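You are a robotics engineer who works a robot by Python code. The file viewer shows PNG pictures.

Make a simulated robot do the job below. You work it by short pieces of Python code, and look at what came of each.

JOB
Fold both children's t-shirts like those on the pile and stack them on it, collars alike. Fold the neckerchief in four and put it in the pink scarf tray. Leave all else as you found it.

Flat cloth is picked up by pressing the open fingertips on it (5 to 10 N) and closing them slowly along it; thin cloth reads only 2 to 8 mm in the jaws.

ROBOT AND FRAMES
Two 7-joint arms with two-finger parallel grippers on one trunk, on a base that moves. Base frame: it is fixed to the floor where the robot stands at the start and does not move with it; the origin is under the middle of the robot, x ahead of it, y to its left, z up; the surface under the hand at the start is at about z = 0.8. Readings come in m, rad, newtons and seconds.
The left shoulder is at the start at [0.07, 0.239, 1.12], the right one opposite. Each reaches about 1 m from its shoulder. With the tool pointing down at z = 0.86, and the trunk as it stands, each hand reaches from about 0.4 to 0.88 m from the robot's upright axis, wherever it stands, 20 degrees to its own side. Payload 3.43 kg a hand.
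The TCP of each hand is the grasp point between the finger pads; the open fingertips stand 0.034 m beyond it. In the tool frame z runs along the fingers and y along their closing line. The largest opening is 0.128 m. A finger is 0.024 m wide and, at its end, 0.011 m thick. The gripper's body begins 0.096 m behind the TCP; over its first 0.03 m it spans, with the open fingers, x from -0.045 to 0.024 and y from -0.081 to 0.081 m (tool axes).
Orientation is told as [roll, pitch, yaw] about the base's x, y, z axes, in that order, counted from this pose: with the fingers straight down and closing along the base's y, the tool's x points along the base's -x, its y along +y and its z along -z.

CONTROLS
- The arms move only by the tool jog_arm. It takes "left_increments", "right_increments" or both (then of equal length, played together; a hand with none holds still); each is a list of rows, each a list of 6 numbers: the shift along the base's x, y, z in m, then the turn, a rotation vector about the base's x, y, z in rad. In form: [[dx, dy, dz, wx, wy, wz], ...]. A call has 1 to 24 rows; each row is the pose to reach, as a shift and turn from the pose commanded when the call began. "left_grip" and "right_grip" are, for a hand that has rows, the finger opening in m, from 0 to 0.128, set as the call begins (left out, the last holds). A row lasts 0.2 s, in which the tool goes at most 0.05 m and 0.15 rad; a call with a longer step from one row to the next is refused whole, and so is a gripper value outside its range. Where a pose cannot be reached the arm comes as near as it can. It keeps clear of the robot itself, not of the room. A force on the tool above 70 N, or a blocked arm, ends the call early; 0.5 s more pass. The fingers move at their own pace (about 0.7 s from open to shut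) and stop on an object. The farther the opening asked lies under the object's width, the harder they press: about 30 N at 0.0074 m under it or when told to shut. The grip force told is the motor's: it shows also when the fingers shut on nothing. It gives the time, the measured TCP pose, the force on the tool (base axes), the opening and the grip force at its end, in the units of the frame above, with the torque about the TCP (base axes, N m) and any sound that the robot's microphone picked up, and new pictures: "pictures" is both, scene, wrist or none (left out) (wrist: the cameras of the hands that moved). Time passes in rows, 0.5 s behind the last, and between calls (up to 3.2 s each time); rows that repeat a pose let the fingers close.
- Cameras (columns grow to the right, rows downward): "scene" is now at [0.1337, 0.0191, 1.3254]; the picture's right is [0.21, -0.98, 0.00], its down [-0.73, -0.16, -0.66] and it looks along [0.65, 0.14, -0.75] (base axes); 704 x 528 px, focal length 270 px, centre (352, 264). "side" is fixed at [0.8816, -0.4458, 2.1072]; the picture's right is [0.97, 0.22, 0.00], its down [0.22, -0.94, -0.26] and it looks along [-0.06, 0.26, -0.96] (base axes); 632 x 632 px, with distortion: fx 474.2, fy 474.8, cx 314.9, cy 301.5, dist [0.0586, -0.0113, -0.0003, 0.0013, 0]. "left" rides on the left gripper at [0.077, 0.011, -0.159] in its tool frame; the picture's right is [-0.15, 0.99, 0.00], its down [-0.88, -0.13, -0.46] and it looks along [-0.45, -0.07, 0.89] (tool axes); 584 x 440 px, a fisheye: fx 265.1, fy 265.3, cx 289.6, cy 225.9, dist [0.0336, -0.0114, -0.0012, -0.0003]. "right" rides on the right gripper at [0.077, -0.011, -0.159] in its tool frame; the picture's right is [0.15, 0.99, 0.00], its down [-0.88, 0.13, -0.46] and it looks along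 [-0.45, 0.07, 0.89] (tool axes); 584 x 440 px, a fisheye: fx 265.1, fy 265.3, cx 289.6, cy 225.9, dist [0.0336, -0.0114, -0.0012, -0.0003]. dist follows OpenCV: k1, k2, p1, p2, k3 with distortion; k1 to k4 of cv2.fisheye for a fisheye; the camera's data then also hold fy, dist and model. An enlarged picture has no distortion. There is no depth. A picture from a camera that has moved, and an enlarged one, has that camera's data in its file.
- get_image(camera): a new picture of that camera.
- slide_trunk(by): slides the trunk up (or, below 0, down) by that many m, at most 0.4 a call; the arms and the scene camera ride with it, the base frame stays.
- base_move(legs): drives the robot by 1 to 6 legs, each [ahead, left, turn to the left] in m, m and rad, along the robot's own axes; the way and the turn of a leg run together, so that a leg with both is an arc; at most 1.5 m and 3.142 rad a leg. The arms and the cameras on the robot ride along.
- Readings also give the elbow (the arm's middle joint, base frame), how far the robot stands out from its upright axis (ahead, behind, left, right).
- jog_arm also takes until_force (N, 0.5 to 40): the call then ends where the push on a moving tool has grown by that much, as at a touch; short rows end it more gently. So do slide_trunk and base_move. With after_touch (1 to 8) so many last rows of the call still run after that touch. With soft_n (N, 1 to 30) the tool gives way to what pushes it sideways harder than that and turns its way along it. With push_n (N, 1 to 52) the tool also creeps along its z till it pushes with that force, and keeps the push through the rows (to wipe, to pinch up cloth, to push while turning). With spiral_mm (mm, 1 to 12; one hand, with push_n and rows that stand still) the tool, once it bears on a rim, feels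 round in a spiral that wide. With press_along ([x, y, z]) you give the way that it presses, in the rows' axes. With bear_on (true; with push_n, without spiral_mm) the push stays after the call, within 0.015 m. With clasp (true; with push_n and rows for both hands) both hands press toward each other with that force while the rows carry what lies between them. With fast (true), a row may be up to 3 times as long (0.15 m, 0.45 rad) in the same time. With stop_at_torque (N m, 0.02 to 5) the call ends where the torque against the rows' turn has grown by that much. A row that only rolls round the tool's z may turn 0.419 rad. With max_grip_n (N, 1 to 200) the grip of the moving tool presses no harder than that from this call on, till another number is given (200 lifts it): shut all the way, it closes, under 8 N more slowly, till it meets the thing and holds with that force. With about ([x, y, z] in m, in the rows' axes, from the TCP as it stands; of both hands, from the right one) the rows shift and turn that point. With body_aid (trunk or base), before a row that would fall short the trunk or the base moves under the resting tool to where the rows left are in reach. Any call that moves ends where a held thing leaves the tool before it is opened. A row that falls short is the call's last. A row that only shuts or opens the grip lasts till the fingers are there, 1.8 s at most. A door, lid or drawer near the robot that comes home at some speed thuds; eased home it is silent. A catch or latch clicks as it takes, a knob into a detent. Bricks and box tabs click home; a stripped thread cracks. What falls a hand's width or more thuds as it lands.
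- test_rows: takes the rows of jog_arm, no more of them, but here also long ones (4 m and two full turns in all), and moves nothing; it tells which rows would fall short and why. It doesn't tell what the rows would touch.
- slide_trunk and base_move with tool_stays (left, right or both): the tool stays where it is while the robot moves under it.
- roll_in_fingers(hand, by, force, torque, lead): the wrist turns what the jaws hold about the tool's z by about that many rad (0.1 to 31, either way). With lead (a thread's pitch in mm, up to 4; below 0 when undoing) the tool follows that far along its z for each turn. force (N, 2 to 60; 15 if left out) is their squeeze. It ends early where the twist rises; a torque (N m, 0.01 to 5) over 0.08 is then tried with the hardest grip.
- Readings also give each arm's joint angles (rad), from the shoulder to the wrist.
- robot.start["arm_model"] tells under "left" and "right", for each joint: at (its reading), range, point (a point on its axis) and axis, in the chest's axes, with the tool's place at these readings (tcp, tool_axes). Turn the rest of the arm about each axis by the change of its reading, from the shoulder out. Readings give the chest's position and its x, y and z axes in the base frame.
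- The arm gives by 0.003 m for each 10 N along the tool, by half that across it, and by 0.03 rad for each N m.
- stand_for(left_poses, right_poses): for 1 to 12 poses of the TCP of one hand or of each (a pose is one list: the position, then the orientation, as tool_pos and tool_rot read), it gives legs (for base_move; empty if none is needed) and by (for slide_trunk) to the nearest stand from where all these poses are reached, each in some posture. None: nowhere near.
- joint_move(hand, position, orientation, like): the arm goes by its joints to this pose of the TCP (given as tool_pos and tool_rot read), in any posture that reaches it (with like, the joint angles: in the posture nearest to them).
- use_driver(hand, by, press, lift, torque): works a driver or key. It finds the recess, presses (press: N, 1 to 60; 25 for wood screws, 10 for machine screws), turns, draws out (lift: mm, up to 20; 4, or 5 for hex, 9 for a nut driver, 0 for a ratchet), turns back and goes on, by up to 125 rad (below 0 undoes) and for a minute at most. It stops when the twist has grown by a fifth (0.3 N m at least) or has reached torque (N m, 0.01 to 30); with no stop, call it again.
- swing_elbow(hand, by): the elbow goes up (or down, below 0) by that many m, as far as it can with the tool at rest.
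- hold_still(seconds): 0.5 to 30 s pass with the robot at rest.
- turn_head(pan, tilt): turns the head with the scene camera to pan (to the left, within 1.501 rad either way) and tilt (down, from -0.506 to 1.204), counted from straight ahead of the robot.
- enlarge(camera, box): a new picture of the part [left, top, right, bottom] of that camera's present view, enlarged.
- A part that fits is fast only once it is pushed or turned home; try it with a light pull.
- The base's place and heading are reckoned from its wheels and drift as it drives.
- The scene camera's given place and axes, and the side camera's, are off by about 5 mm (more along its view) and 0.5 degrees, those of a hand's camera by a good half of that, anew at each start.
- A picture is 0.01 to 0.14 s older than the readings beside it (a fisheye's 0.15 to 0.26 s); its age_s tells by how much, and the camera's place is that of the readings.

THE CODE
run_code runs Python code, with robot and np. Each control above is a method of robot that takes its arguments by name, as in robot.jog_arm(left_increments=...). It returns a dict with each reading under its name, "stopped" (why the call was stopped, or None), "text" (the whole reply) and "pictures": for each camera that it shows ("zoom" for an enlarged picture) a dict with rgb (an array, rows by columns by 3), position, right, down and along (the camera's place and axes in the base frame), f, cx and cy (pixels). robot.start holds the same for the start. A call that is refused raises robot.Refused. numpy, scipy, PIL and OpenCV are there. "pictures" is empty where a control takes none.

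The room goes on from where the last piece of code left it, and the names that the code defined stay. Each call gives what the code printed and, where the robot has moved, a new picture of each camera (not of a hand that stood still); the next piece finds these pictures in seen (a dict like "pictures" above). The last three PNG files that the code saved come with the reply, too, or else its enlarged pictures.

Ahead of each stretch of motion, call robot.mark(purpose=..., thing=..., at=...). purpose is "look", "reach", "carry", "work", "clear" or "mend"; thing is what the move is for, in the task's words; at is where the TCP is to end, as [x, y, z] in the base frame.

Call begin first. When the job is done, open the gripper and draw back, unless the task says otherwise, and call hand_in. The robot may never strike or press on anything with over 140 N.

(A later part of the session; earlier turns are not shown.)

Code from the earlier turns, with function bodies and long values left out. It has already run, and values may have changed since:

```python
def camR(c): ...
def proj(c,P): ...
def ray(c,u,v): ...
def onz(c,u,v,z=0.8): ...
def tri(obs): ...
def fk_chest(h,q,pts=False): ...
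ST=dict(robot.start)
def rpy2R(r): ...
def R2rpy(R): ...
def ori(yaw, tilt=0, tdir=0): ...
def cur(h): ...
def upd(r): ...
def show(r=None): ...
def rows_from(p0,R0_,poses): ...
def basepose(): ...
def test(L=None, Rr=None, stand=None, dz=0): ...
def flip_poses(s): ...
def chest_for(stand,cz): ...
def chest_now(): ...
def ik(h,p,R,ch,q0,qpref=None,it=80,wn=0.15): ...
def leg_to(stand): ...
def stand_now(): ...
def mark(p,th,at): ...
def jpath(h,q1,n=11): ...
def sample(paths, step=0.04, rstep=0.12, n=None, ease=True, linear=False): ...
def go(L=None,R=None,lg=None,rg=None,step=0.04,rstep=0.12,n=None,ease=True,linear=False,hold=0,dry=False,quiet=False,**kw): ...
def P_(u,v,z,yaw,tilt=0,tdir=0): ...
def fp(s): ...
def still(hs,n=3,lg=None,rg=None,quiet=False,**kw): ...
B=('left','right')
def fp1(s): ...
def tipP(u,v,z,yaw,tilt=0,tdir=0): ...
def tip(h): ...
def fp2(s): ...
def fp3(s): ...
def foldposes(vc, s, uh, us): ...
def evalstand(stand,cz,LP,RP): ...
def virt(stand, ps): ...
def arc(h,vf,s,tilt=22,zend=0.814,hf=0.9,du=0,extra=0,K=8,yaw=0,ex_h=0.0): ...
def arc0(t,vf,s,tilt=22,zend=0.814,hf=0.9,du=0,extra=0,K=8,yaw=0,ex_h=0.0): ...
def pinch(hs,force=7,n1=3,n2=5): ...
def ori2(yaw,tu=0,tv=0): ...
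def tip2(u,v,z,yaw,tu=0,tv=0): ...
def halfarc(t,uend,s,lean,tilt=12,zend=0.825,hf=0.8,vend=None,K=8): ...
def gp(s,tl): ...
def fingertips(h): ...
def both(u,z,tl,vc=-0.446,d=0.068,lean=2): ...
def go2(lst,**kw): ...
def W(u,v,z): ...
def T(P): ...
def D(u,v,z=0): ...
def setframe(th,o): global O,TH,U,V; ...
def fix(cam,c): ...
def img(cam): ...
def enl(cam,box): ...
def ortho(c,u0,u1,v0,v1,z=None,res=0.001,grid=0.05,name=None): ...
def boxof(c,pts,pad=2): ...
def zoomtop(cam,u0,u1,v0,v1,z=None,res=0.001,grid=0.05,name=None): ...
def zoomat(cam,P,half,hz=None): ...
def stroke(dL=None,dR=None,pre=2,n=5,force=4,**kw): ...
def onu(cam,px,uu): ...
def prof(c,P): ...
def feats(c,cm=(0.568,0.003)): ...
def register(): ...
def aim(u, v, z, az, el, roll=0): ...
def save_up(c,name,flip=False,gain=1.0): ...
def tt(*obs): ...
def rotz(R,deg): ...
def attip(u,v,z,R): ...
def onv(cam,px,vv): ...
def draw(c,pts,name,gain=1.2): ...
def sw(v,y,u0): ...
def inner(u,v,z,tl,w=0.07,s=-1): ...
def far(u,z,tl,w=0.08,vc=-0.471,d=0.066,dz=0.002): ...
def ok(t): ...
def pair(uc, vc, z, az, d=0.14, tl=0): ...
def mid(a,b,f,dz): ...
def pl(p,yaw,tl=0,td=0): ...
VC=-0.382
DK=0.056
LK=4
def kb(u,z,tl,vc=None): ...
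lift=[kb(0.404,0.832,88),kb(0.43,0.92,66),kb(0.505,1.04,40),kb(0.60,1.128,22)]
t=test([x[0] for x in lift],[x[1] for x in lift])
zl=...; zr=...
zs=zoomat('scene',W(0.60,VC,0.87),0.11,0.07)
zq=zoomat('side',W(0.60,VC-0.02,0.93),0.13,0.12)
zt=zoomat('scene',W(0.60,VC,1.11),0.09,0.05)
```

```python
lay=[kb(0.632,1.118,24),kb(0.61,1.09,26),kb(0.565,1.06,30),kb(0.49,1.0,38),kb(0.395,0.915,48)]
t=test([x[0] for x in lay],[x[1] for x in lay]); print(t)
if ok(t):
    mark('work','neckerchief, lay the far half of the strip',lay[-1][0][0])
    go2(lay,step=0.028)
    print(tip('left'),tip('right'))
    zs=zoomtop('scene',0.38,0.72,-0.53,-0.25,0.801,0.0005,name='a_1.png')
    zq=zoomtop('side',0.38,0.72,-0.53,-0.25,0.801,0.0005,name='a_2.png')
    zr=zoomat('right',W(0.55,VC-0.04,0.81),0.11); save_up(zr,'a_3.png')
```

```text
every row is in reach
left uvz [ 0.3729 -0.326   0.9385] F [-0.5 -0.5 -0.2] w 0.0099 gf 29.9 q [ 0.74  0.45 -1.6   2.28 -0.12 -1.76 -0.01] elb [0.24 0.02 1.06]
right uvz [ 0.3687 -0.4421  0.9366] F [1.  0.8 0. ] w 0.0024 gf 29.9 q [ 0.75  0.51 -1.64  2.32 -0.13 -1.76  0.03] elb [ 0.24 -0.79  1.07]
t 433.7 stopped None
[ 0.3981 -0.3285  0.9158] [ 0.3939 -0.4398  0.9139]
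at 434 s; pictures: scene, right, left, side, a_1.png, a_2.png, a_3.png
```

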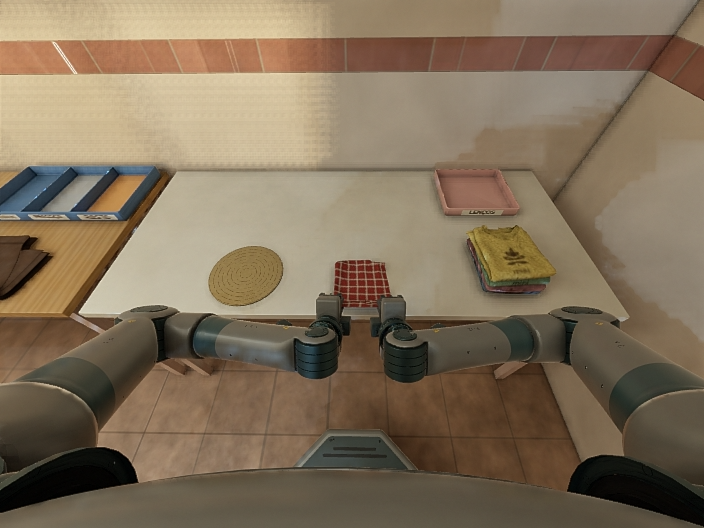

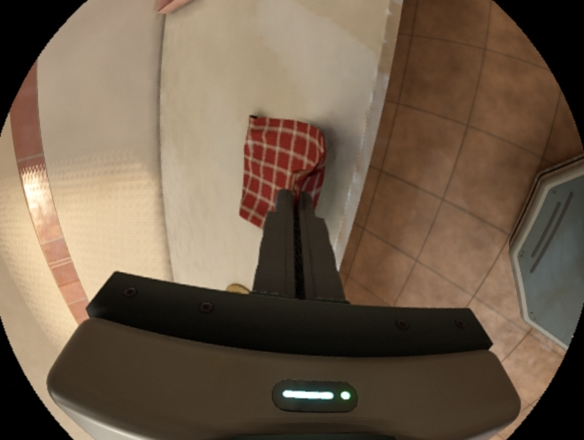

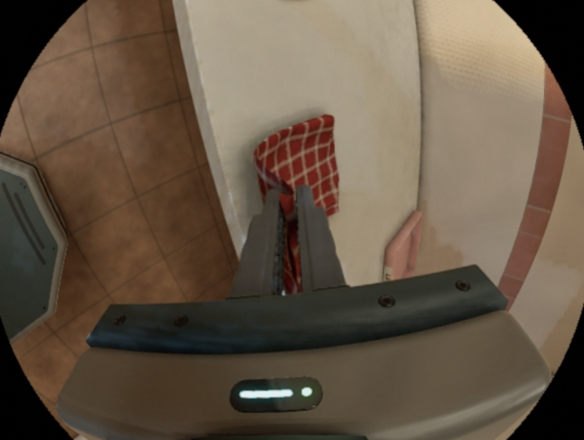

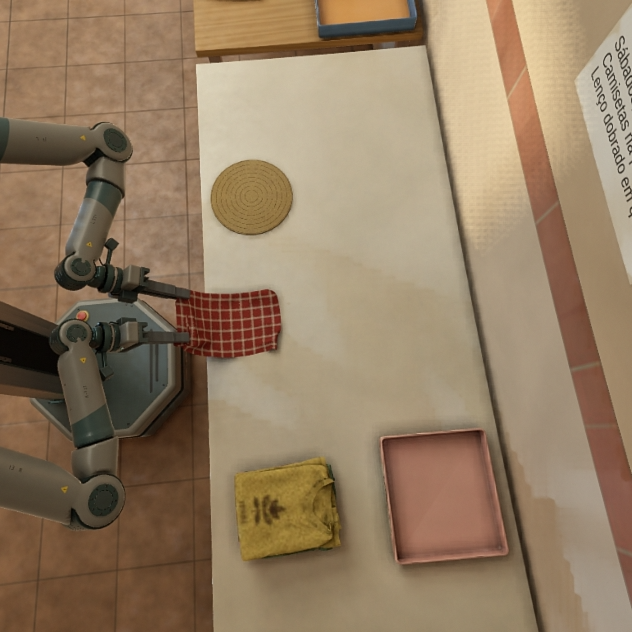

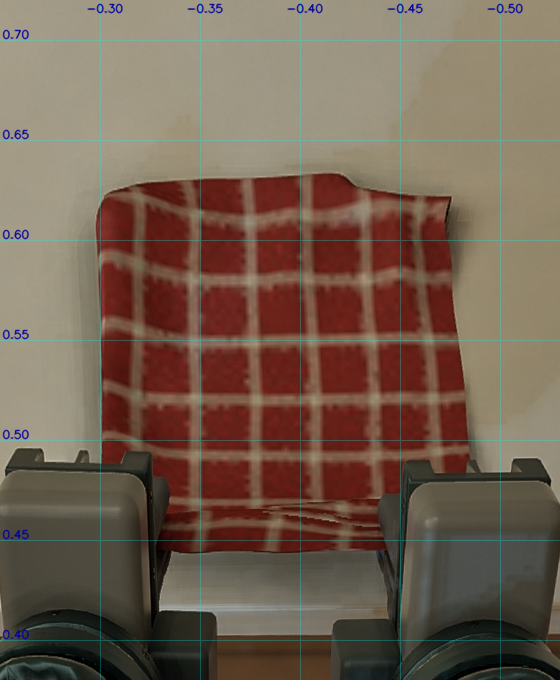

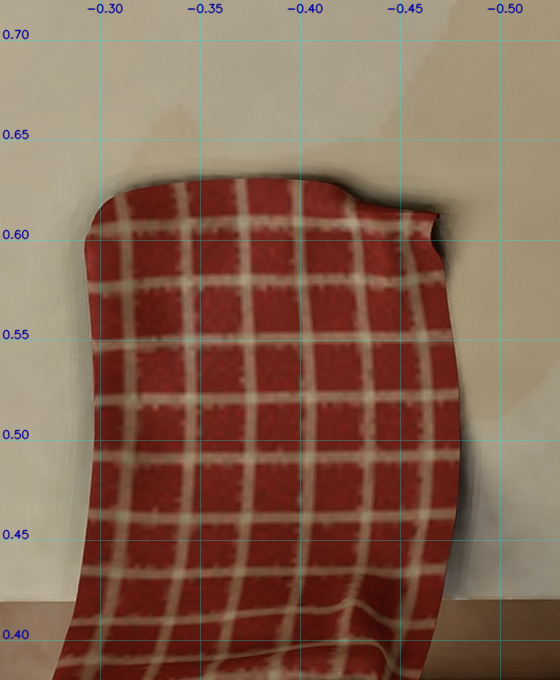

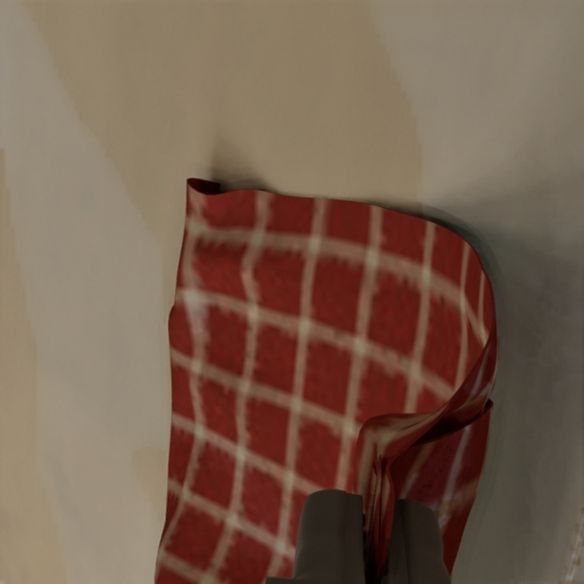

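```python
re1=[kb(0.47,1.03,40),kb(0.60,1.13,30),kb(0.74,1.135,38),kb(0.755,1.118,40)]
re2=[kb(0.725,1.09,40),kb(0.68,1.06,42),kb(0.575,0.965,46),kb(0.50,0.87,50),kb(0.470,0.819,50)]
t=test([x[0] for x in re1+re2],[x[1] for x in re1+re2]); print(t)
```

```text
every row is in reach
at 434 s; pictures: scene, side
```

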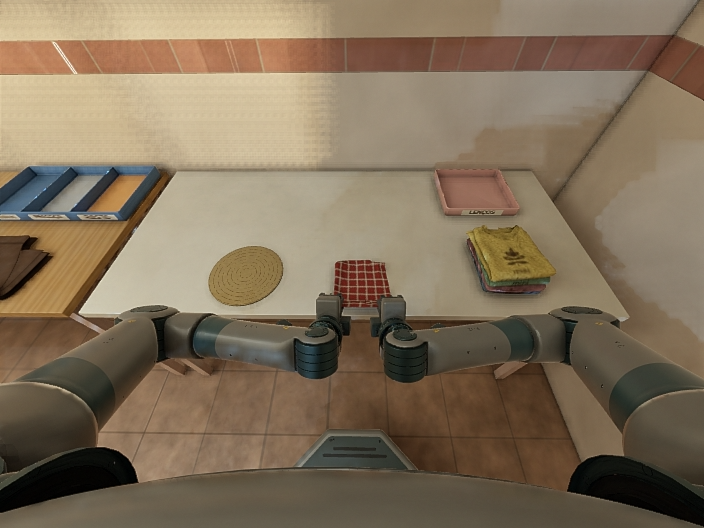

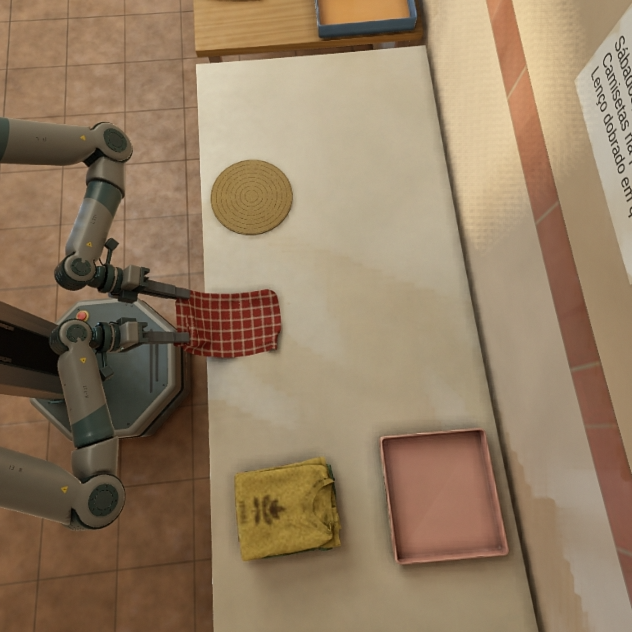

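```python
mark('mend','neckerchief, lay the strip out to redo the first fold',re2[-1][0][0])
go2(re1+re2,step=0.036)
print(tip('left'),tip('right'))
zq=zoomtop('side',0.40,0.82,-0.53,-0.25,0.801,0.0005,name='a_2.png')
zr=zoomat('right',W(0.50,VC-0.05,0.81),0.08); save_up(zr,'a_3.png')
```

```text
left uvz [ 0.4451 -0.3242  0.8363] F [ 0.3 -1.1  0.7] w 0.0099 gf 29.8 q [ 0.6   0.45 -1.48  1.91 -0.23 -1.36 -0.06] elb [0.2  0.02 1.03]
right uvz [ 0.4469 -0.4396  0.8411] F [0.5 0.5 0.2] w 0.0024 gf 30.4 q [ 0.62  0.5  -1.49  1.95 -0.22 -1.37 -0.03] elb [ 0.21 -0.79  1.04]
t 440.4 stopped None
[ 0.471  -0.3267  0.8144] [ 0.4729 -0.4373  0.8193]
at 440 s; pictures: scene, right, left, side, a_2.png, a_3.png
```

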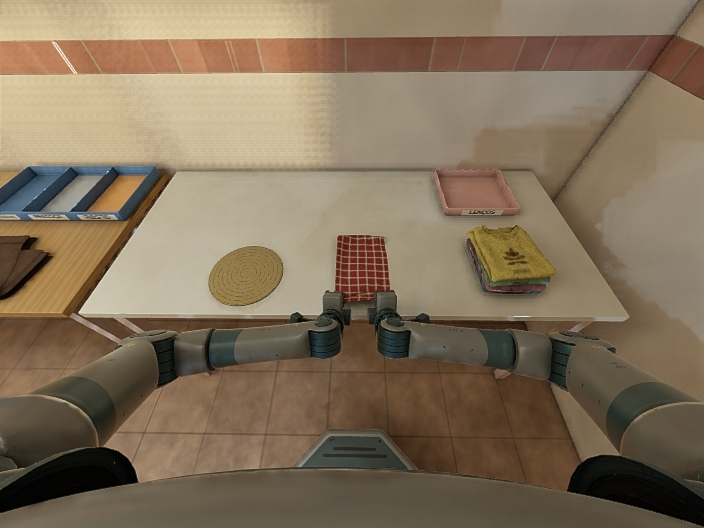

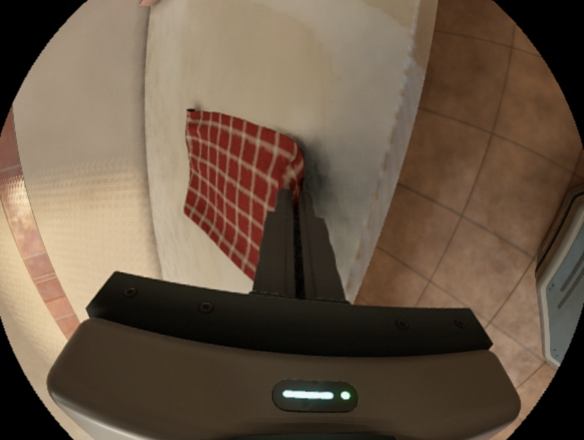

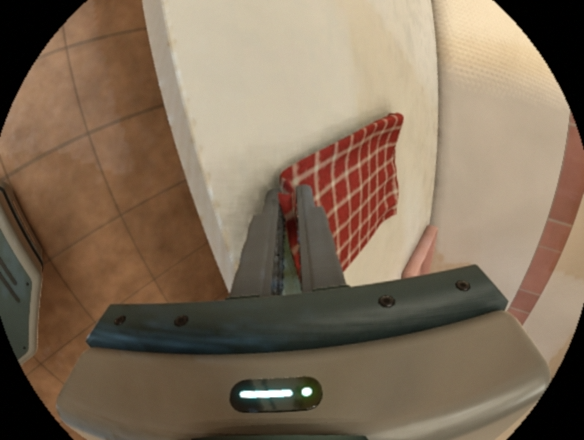

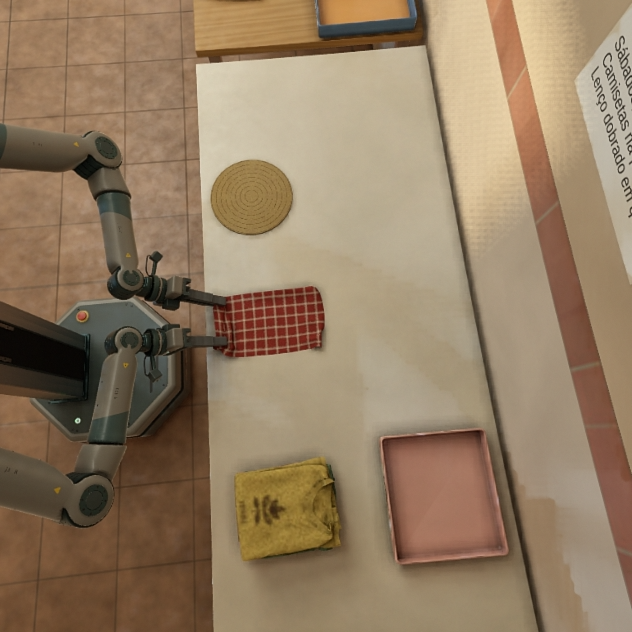

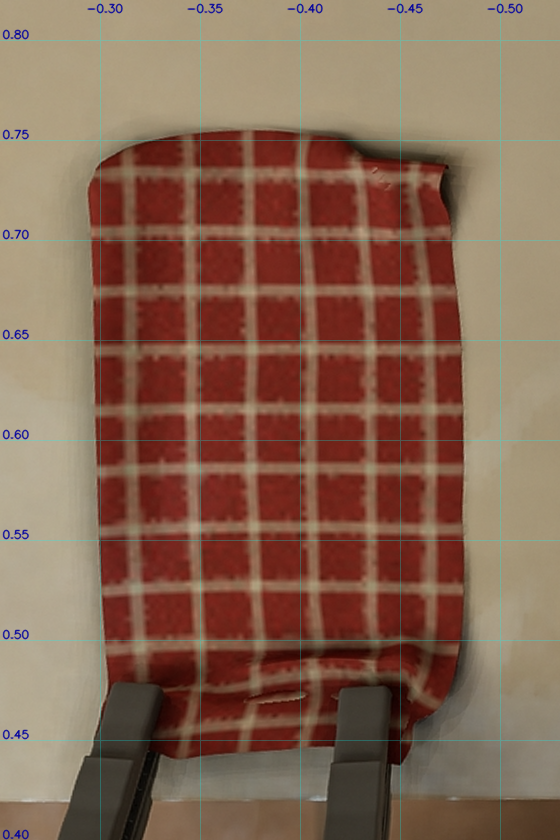

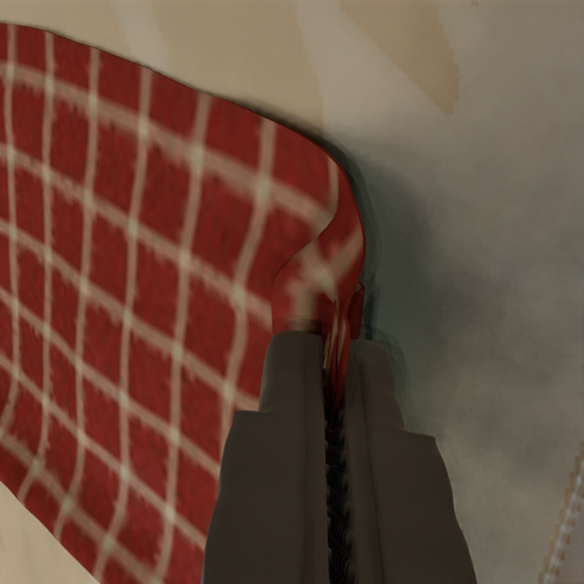

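```python
mark('clear','neckerchief',kb(0.41,0.88,35)[0][0])
go2([kb(0.468,0.826,50)],n=2,lg=0.028,rg=0.028,quiet=True)
out=[kb(0.44,0.828,50),kb(0.415,0.84,47),kb(0.41,0.885,35)]
t=test([x[0] for x in out],[x[1] for x in out]); print(t)
go2(out,step=0.022)
zq=zoomtop('side',0.40,0.82,-0.53,-0.25,0.801,0.0005,name='a_1.png')
zr=zoomat('right',W(0.48,VC-0.05,0.805),0.07); save_up(zr,'a_2.png')
zs=zoomat('scene',W(0.60,VC,0.805),0.17); save_up(zs,'a_3.png')
```

```text
every row is in reach
left uvz [ 0.3896 -0.3235  0.9138] F [-0.2 -1.2  0.2] w 0.0278 gf 0.0 q [ 0.66  0.45 -1.36  2.2   0.16 -1.68 -0.17] elb [0.22 0.02 1.05]
right uvz [ 0.3908 -0.441   0.9119] F [ 0.2  0.1 -0.5] w 0.0283 gf 0.0 q [ 0.68  0.51 -1.39  2.22  0.16 -1.66 -0.13] elb [ 0.23 -0.79  1.06]
t 442.9 stopped None
at 443 s; pictures: scene, right, left, side, a_1.png, a_2.png, a_3.png
```

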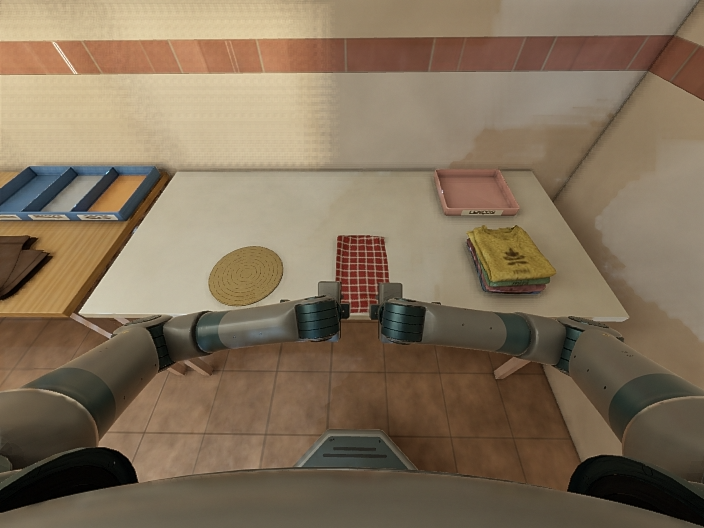

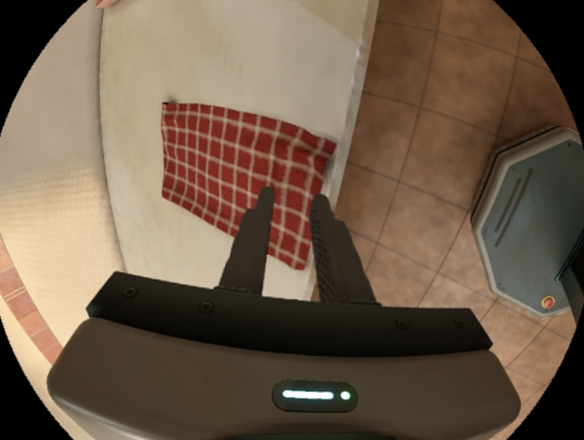

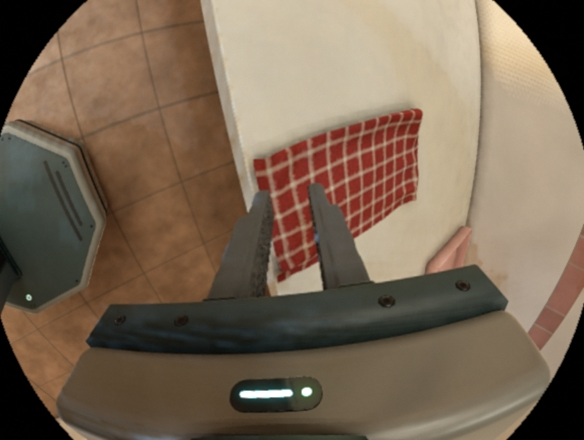

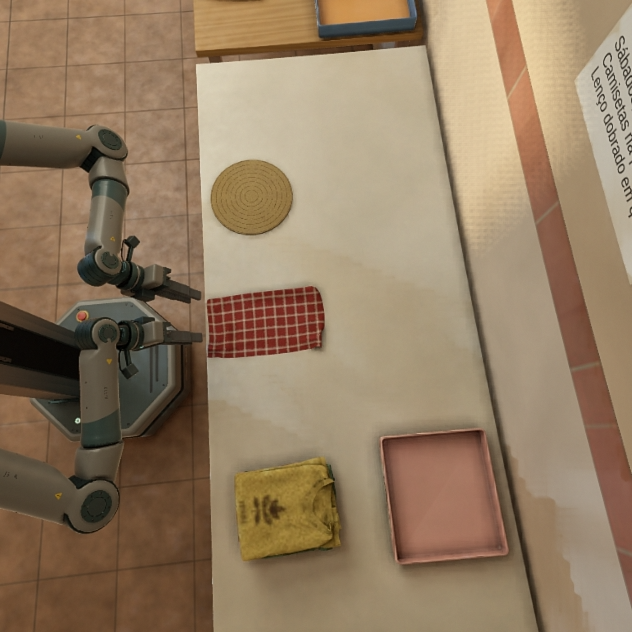

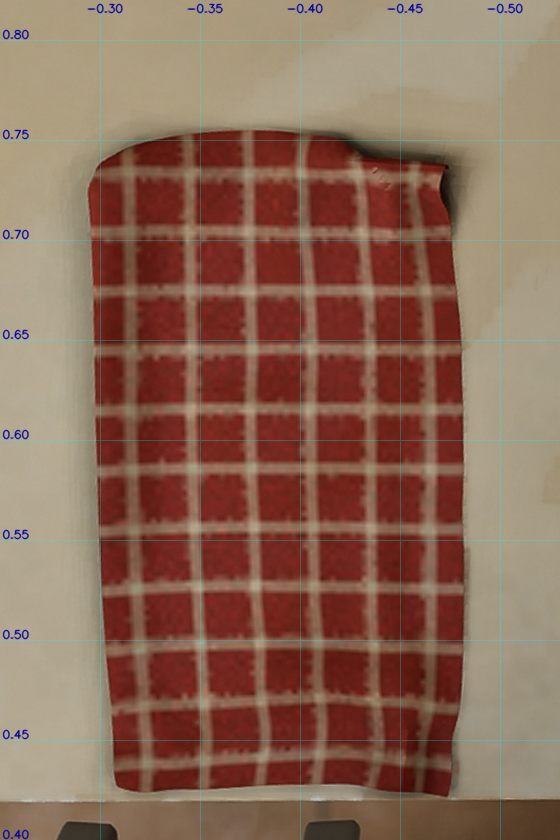

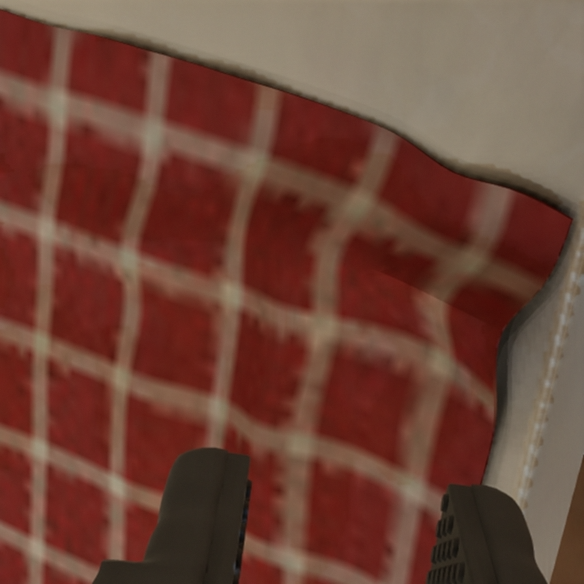

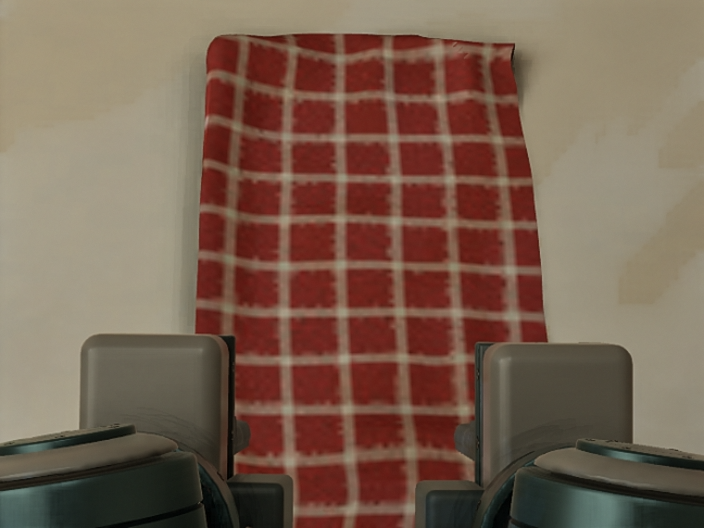

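```python
stl=(0.18,-0.04,-45)
pre=[tipP(0.715,-0.44,0.865,-180,4,-90),tipP(0.452,-0.445,0.865,0,6,90)]
g=[tipP(0.716,-0.443,0.803,-180),tipP(0.447,-0.475,0.803,0,12,90)]
print(test([pre[0],g[0]],[pre[1],g[1]],stand=stl))
mark('mend','neckerchief, upper corners',pre[0][0])
r=upd(robot.base_move(legs=[leg_to(stl)])); show(r)
register()
print(tip('left'),tip('right'))
pre=[tipP(0.715,-0.44,0.865,-180,4,-90),tipP(0.452,-0.445,0.865,0,6,90)]
t=test([pre[0]],[pre[1]]); print(t)
if ok(t):
    go([pre[0]],[pre[1]],step=0.035,rstep=0.14)
    print(tip('left'),tip('right'))
    zl=zoomtop('left',0.65,0.80,-0.52,-0.36,0.803,0.0003,0.02,name='a_1.png')
    zr=zoomtop('right',0.39,0.54,-0.52,-0.36,0.802,0.0003,0.02,name='a_2.png')
    z1=zoomat('left',W(0.74,-0.40,0.805),0.11); save_up(z1,'a_3.png')
```

```text
every row is in reach
left uvz [ 0.5638 -0.3324  0.9127] F [-0.2 -0.2 -0.2] w 0.0278 gf 0.1 q [ 0.66  0.45 -1.36  2.19  0.16 -1.68 -0.17] elb [0.69 0.04 1.05]
right uvz [ 0.48   -0.4163  0.9115] F [-0.3 -0.1  0.3] w 0.0283 gf 0.1 q [ 0.68  0.51 -1.39  2.22  0.16 -1.66 -0.13] elb [ 0.11 -0.55  1.06]
t 446.1 stopped None
fit (array([ 0.4128, -0.0046]), 45, array([0.5692, 0.0023]), 63) dTH -4.14 O [0.0217 0.0215 0.    ] stand (np.float64(0.1839), np.float64(-0.0324), np.float64(-44.05))
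[ 0.5773 -0.3546  0.8849] [ 0.4973 -0.4352  0.8838]
every row is in reach
left uvz [ 0.7147 -0.4362  0.8978] F [-0.9 -0.3  0.3] w 0.0278 gf 0.1 q [ 1.08  0.35 -1.36  1.37  1.1  -1.44 -1.38] elb [ 0.74 -0.09  1.17]
right uvz [ 0.4527 -0.4492  0.8983] F [-0.9  1.   0.3] w 0.0283 gf 0.0 q [ 0.72  0.5  -1.06  1.93  0.98 -1.77  0.4 ] elb [ 0.13 -0.57  1.08]
t 448.4 stopped None
[ 0.7146 -0.4384  0.8639] [ 0.4525 -0.4457  0.8645]
at 448 s; pictures: scene, right, left, side, a_1.png, a_2.png, a_3.png
```

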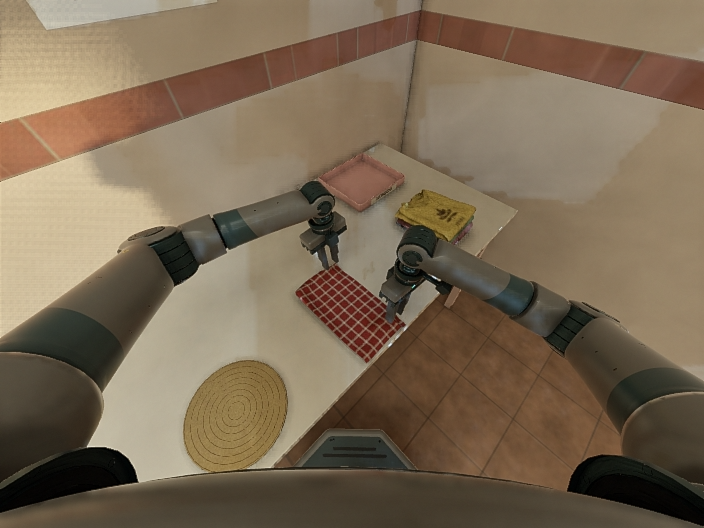

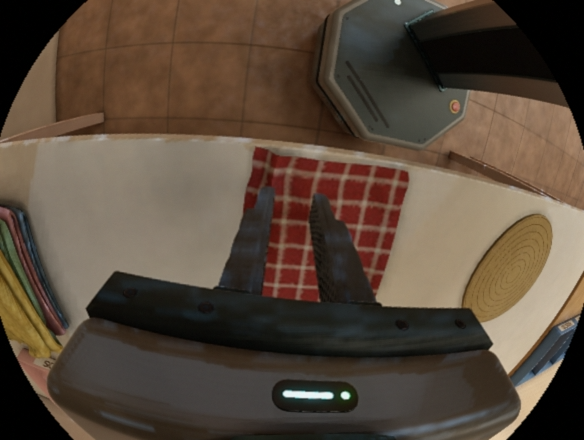

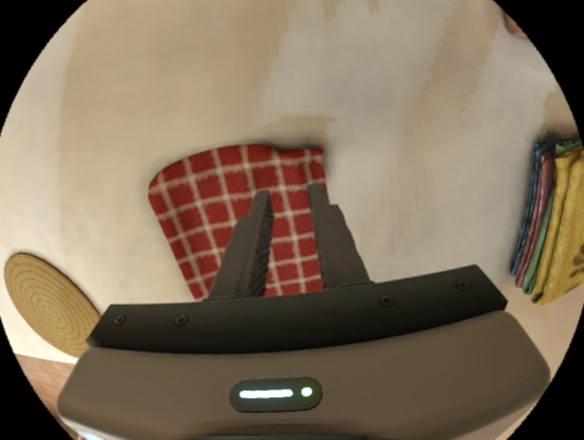

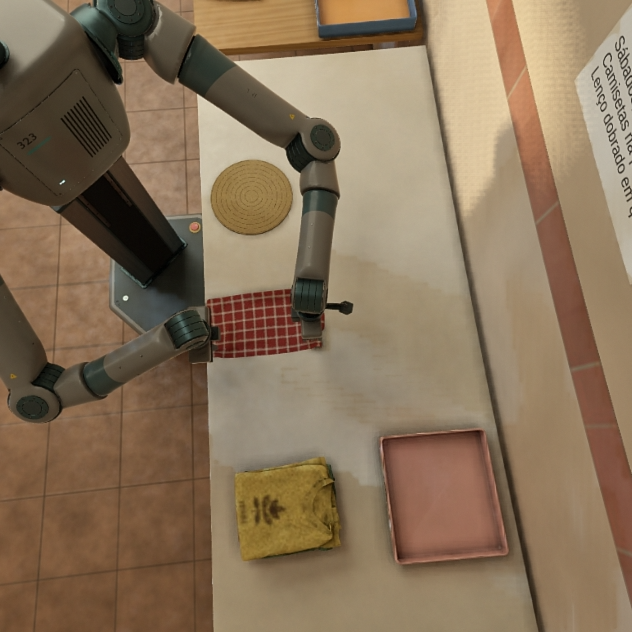

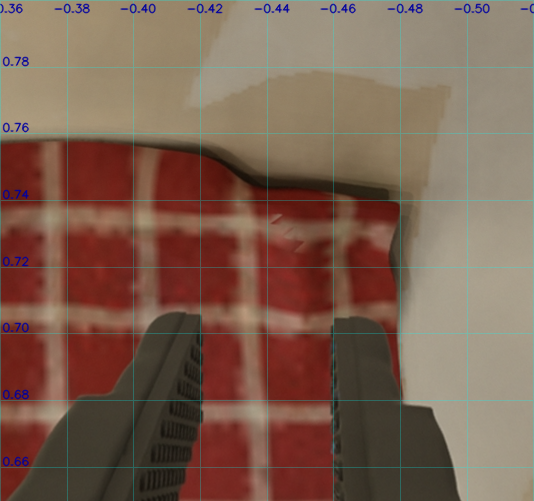

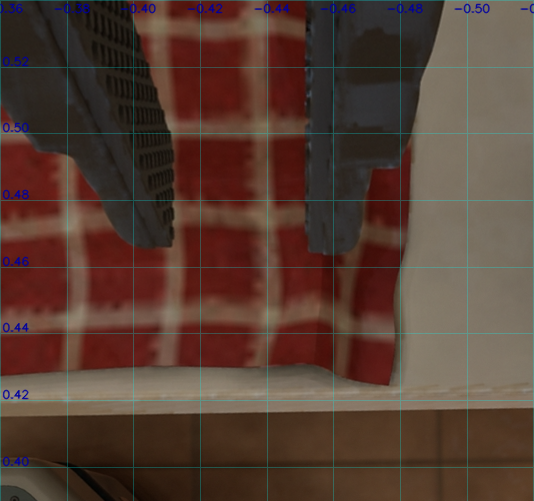

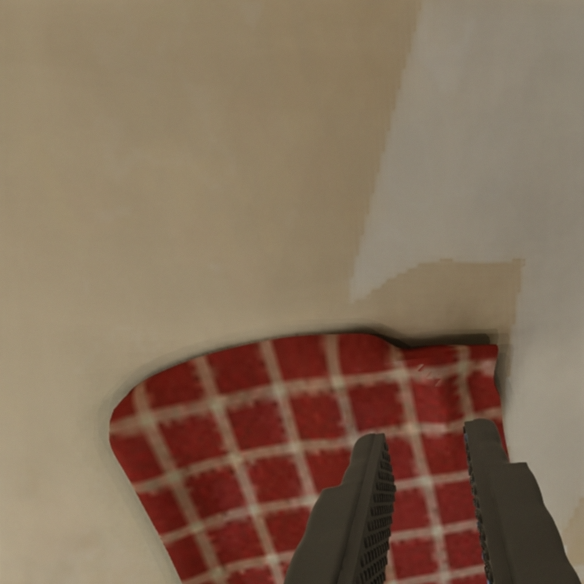

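```python
L=[tipP(0.712,-0.449,0.83,-180),tipP(0.712,-0.449,0.8045,-180)]
R=[tipP(0.452,-0.4485,0.83,0,12,90),tipP(0.452,-0.4485,0.8085,0,12,90)]
t=test(L,R+[]); print(t, test(None,R+[tipP(0.452,-0.484,0.802,0)]))
if ok(t):
    mark('mend','neckerchief, upper corners',R[-1][0])
    go(L,R,step=0.02)
    print(tip('left'),tip('right'))
    still(('right',),4,push_n=3)
    print(tip('right'))
    zr=zoomat('right',W(0.45,-0.455,0.803),0.05); save_up(zr,'a_2.png')
    zl=zoomat('left',W(0.715,-0.45,0.803),0.05); save_up(zl,'a_1.png')
```

```text
every row is in reach every row is in reach
left uvz [ 0.712  -0.4517  0.8384] F [ 0.2 -0.3  0.2] w 0.0278 gf 0.1 q [ 1.04  0.24 -1.4   1.14  1.08 -1.39 -1.47] elb [ 0.71 -0.12  1.15]
right uvz [ 0.4531 -0.455   0.8425] F [ 0.6 -0.6  0. ] w 0.0283 gf 0.1 q [ 0.65  0.51 -1.05  1.78  1.01 -1.62  0.25] elb [ 0.12 -0.56  1.06]
t 449.8 stopped None
[ 0.7121 -0.4518  0.8044] [ 0.4533 -0.4478  0.8093]
left uvz [ 0.7123 -0.4506  0.8396] F [-0.2 -0.7  1.2] w 0.0278 gf 0.0 q [ 1.04  0.24 -1.4   1.14  1.08 -1.39 -1.47] elb [ 0.71 -0.12  1.15]
right uvz [ 0.4519 -0.4539  0.84  ] F [-0.5 -1.4  4.1] w 0.0283 gf 0.0 q [ 0.65  0.51 -1.05  1.77  1.   -1.62  0.25] elb [ 0.12 -0.56  1.06]
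t 450.8 stopped None
[ 0.452  -0.4469  0.8067]
at 451 s; pictures: scene, right, left, side, a_2.png, a_1.png
```

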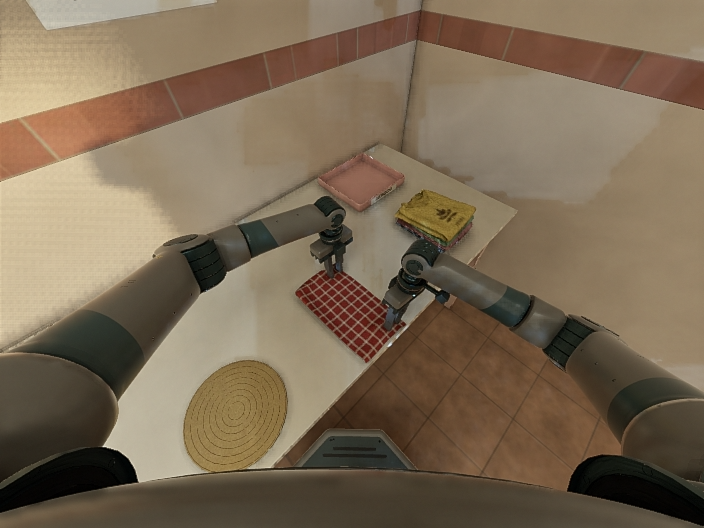

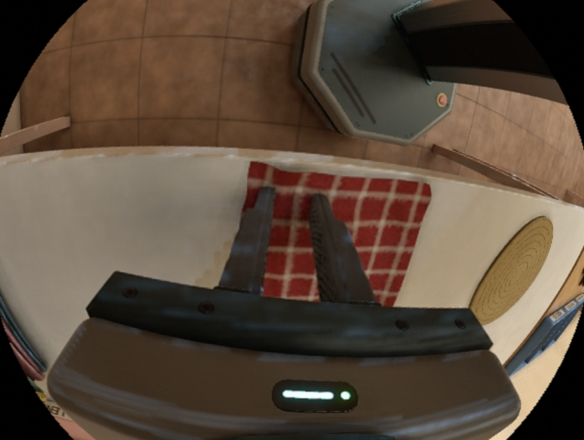

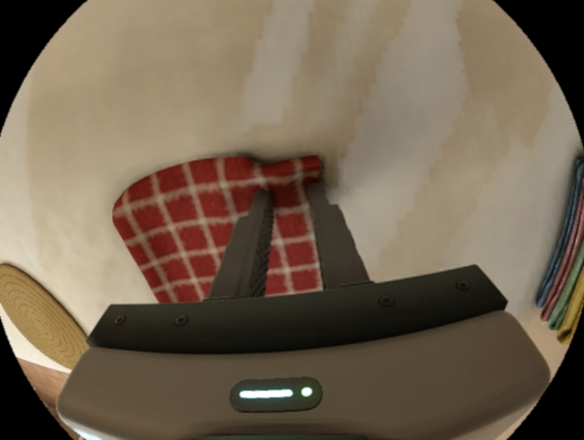

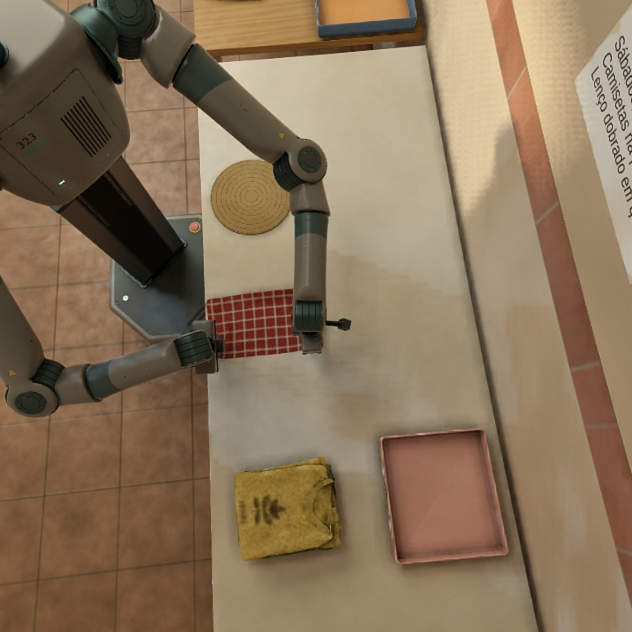

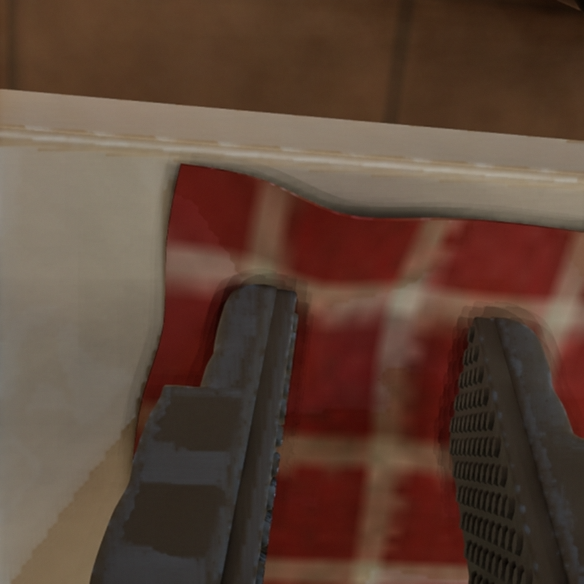

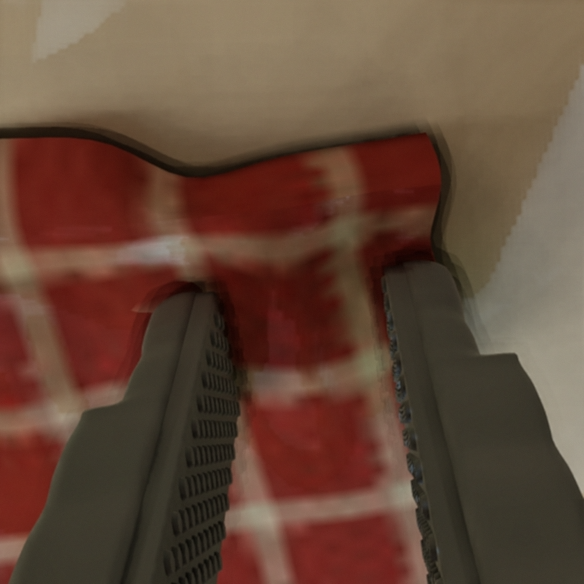

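```python
stroke(None,(0.003,-0.034),pre=0,n=4,force=3)
tr=tip('right'); print(tr)
go(None,[tipP(tr[0],tr[1]-0.002,0.812,0,7,90),tipP(tr[0],tr[1]-0.006,0.8045,0)],n=3)
print(tip('right'))
zr=zoomat('right',W(0.46,-0.46,0.803),0.08); save_up(zr,'a_2.png')
zq=zoomtop('side',0.40,0.82,-0.55,-0.25,0.801,0.0005,name='a_1.png')
```

```text
left uvz [ 0.7123 -0.4503  0.8396] F [ 0.4 -0.3  0.2] w 0.0278 gf 0.1 q [ 1.04  0.24 -1.4   1.14  1.08 -1.39 -1.47] elb [ 0.72 -0.12  1.15]
right uvz [ 0.4571 -0.4861  0.8399] F [-0.7  2.8  9.8] w 0.0279 gf 0.1 q [ 0.68  0.52 -1.03  1.7   1.04 -1.6   0.18] elb [ 0.12 -0.57  1.07]
t 452.2 stopped None
[ 0.4573 -0.479   0.8067]
left uvz [ 0.7126 -0.4506  0.8396] F [ 0.4 -0.1  0.3] w 0.0278 gf 0.0 q [ 1.04  0.24 -1.4   1.14  1.08 -1.39 -1.47] elb [ 0.71 -0.12  1.15]
right uvz [ 0.4563 -0.4856  0.8357] F [-0.9 -0.4  0.8] w 0.0282 gf 0.4 q [ 0.69  0.5  -1.12  1.79  0.83 -1.66  0.31] elb [ 0.12 -0.56  1.07]
t 453.1 stopped None
[ 0.4563 -0.4856  0.8017]
at 453 s; pictures: scene, right, side, a_2.png, a_1.png
```

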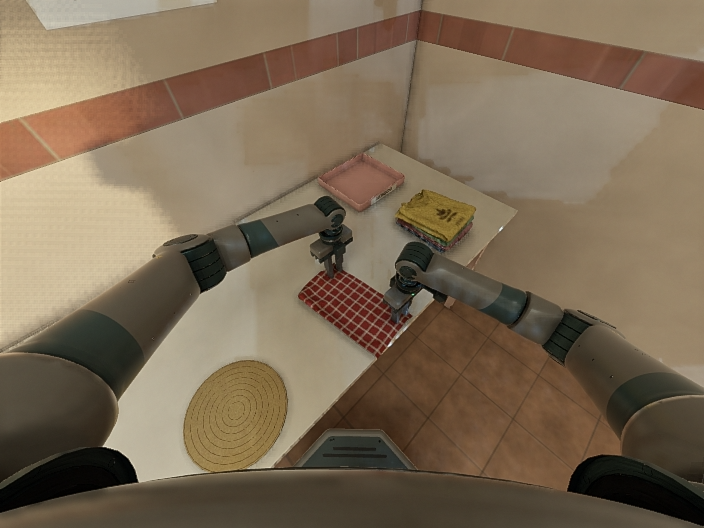

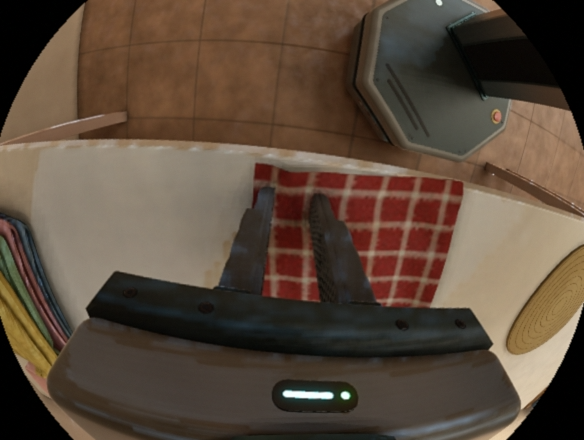

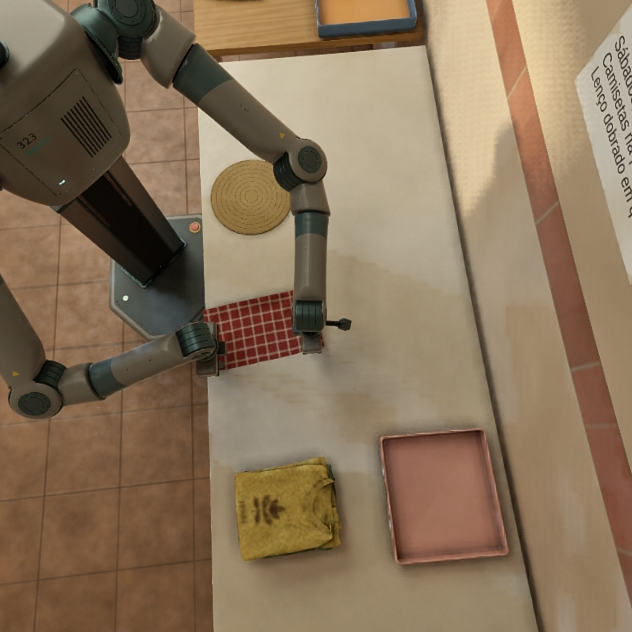

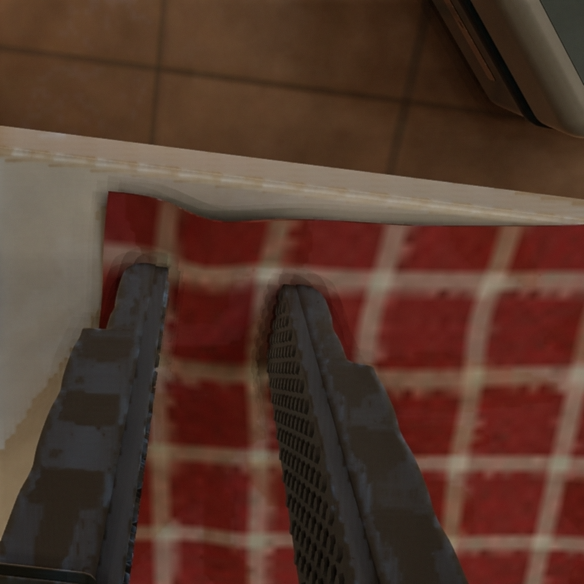

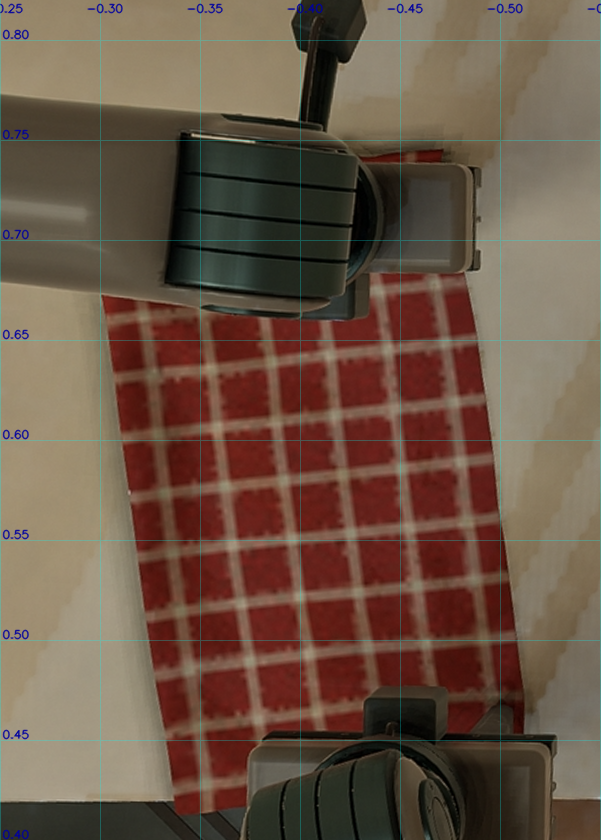

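```python
tr=tip('right')
go(None,[tipP(tr[0],tr[1]-0.002,0.812,6),tipP(tr[0]+0.001,tr[1]-0.011,0.811,7),tipP(tr[0]+0.001,tr[1]-0.012,0.8045,7)],n=4,rg=0.022)
print(tip('right'))
zr=zoomat('right',W(0.455,-0.49,0.803),0.05); save_up(zr,'a_1.png')
```

```text
left uvz [ 0.7124 -0.4507  0.8395] F [-0.6 -0.8  0.5] w 0.0278 gf 0.0 q [ 1.04  0.24 -1.4   1.14  1.08 -1.39 -1.47] elb [ 0.71 -0.12  1.15]
right uvz [ 0.4552 -0.499   0.8363] F [0.2 0.6 0.2] w 0.0226 gf 0.2 q [ 0.71  0.52 -1.14  1.78  0.85 -1.63  0.17] elb [ 0.12 -0.57  1.08]
t 454.6 stopped None
[ 0.4553 -0.499   0.8023]
at 455 s; pictures: scene, right, side, a_1.png
```

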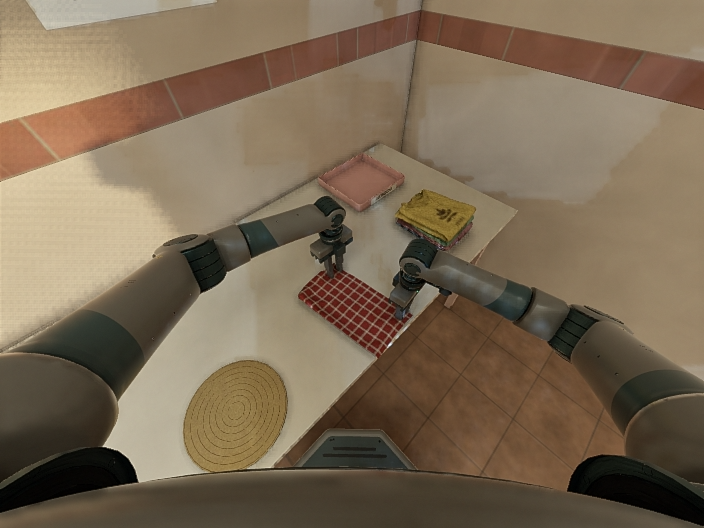

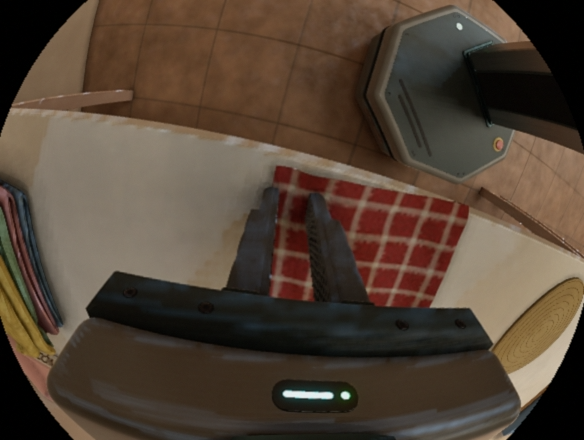

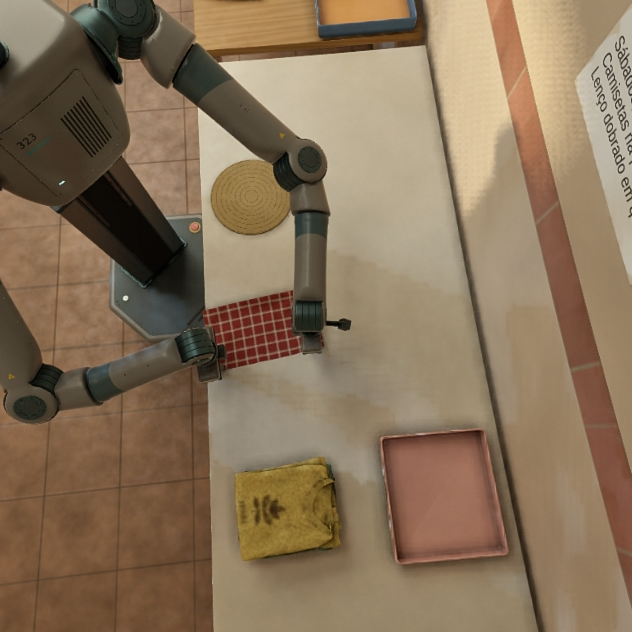

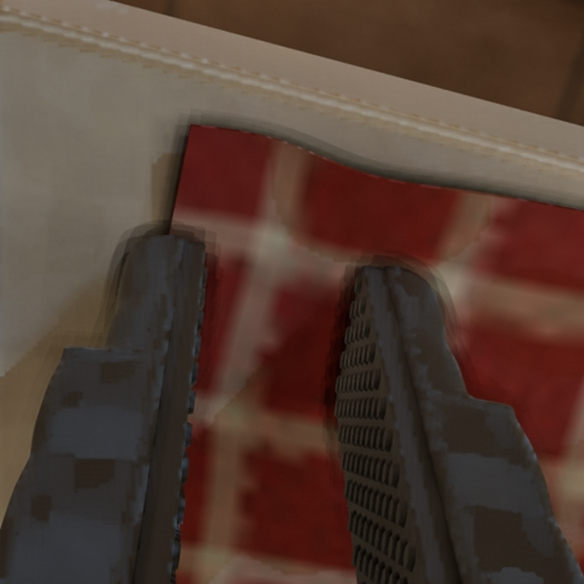

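```python
mark('mend','neckerchief, pinch the upper corners',cur('left')[0])
pinch(B,7)
tl,tr=tip('left'),tip('right'); print(tl,tr)
if min(ST['left_grip_width'],ST['right_grip_width'])>0.0007:
    go([tipP(tl[0],tl[1]+0.008,0.845,-178)],[tipP(tr[0],tr[1]+0.015,0.845,6)],step=0.018)
zr=zoomat('right',W(0.455,-0.47,0.82),0.07); save_up(zr,'a_2.png')
zl=zoomat('left',W(0.715,-0.44,0.82),0.07); save_up(zl,'a_1.png')
zq=zoomtop('side',0.40,0.82,-0.55,-0.25,0.801,0.0005,name='a_3.png')
```

```text
pressed [(0.8373, 10.9), (0.8369, 8.3)]
left uvz [ 0.7119 -0.4516  0.8373] F [-0.2  1.6  8.3] w 0.0019 gf 30.6 q [ 1.04  0.23 -1.4   1.12  1.08 -1.39 -1.48] elb [ 0.71 -0.12  1.15]
right uvz [ 0.4563 -0.4978  0.8361] F [0.7 1.1 6.1] w 0.0002 gf 0.9 q [ 0.71  0.52 -1.14  1.77  0.84 -1.63  0.17] elb [ 0.13 -0.57  1.08]
t 461.5 stopped None
[ 0.712  -0.4515  0.8033] [ 0.4564 -0.4978  0.8021]
at 462 s; pictures: scene, right, left, side, a_2.png, a_1.png, a_3.png
```

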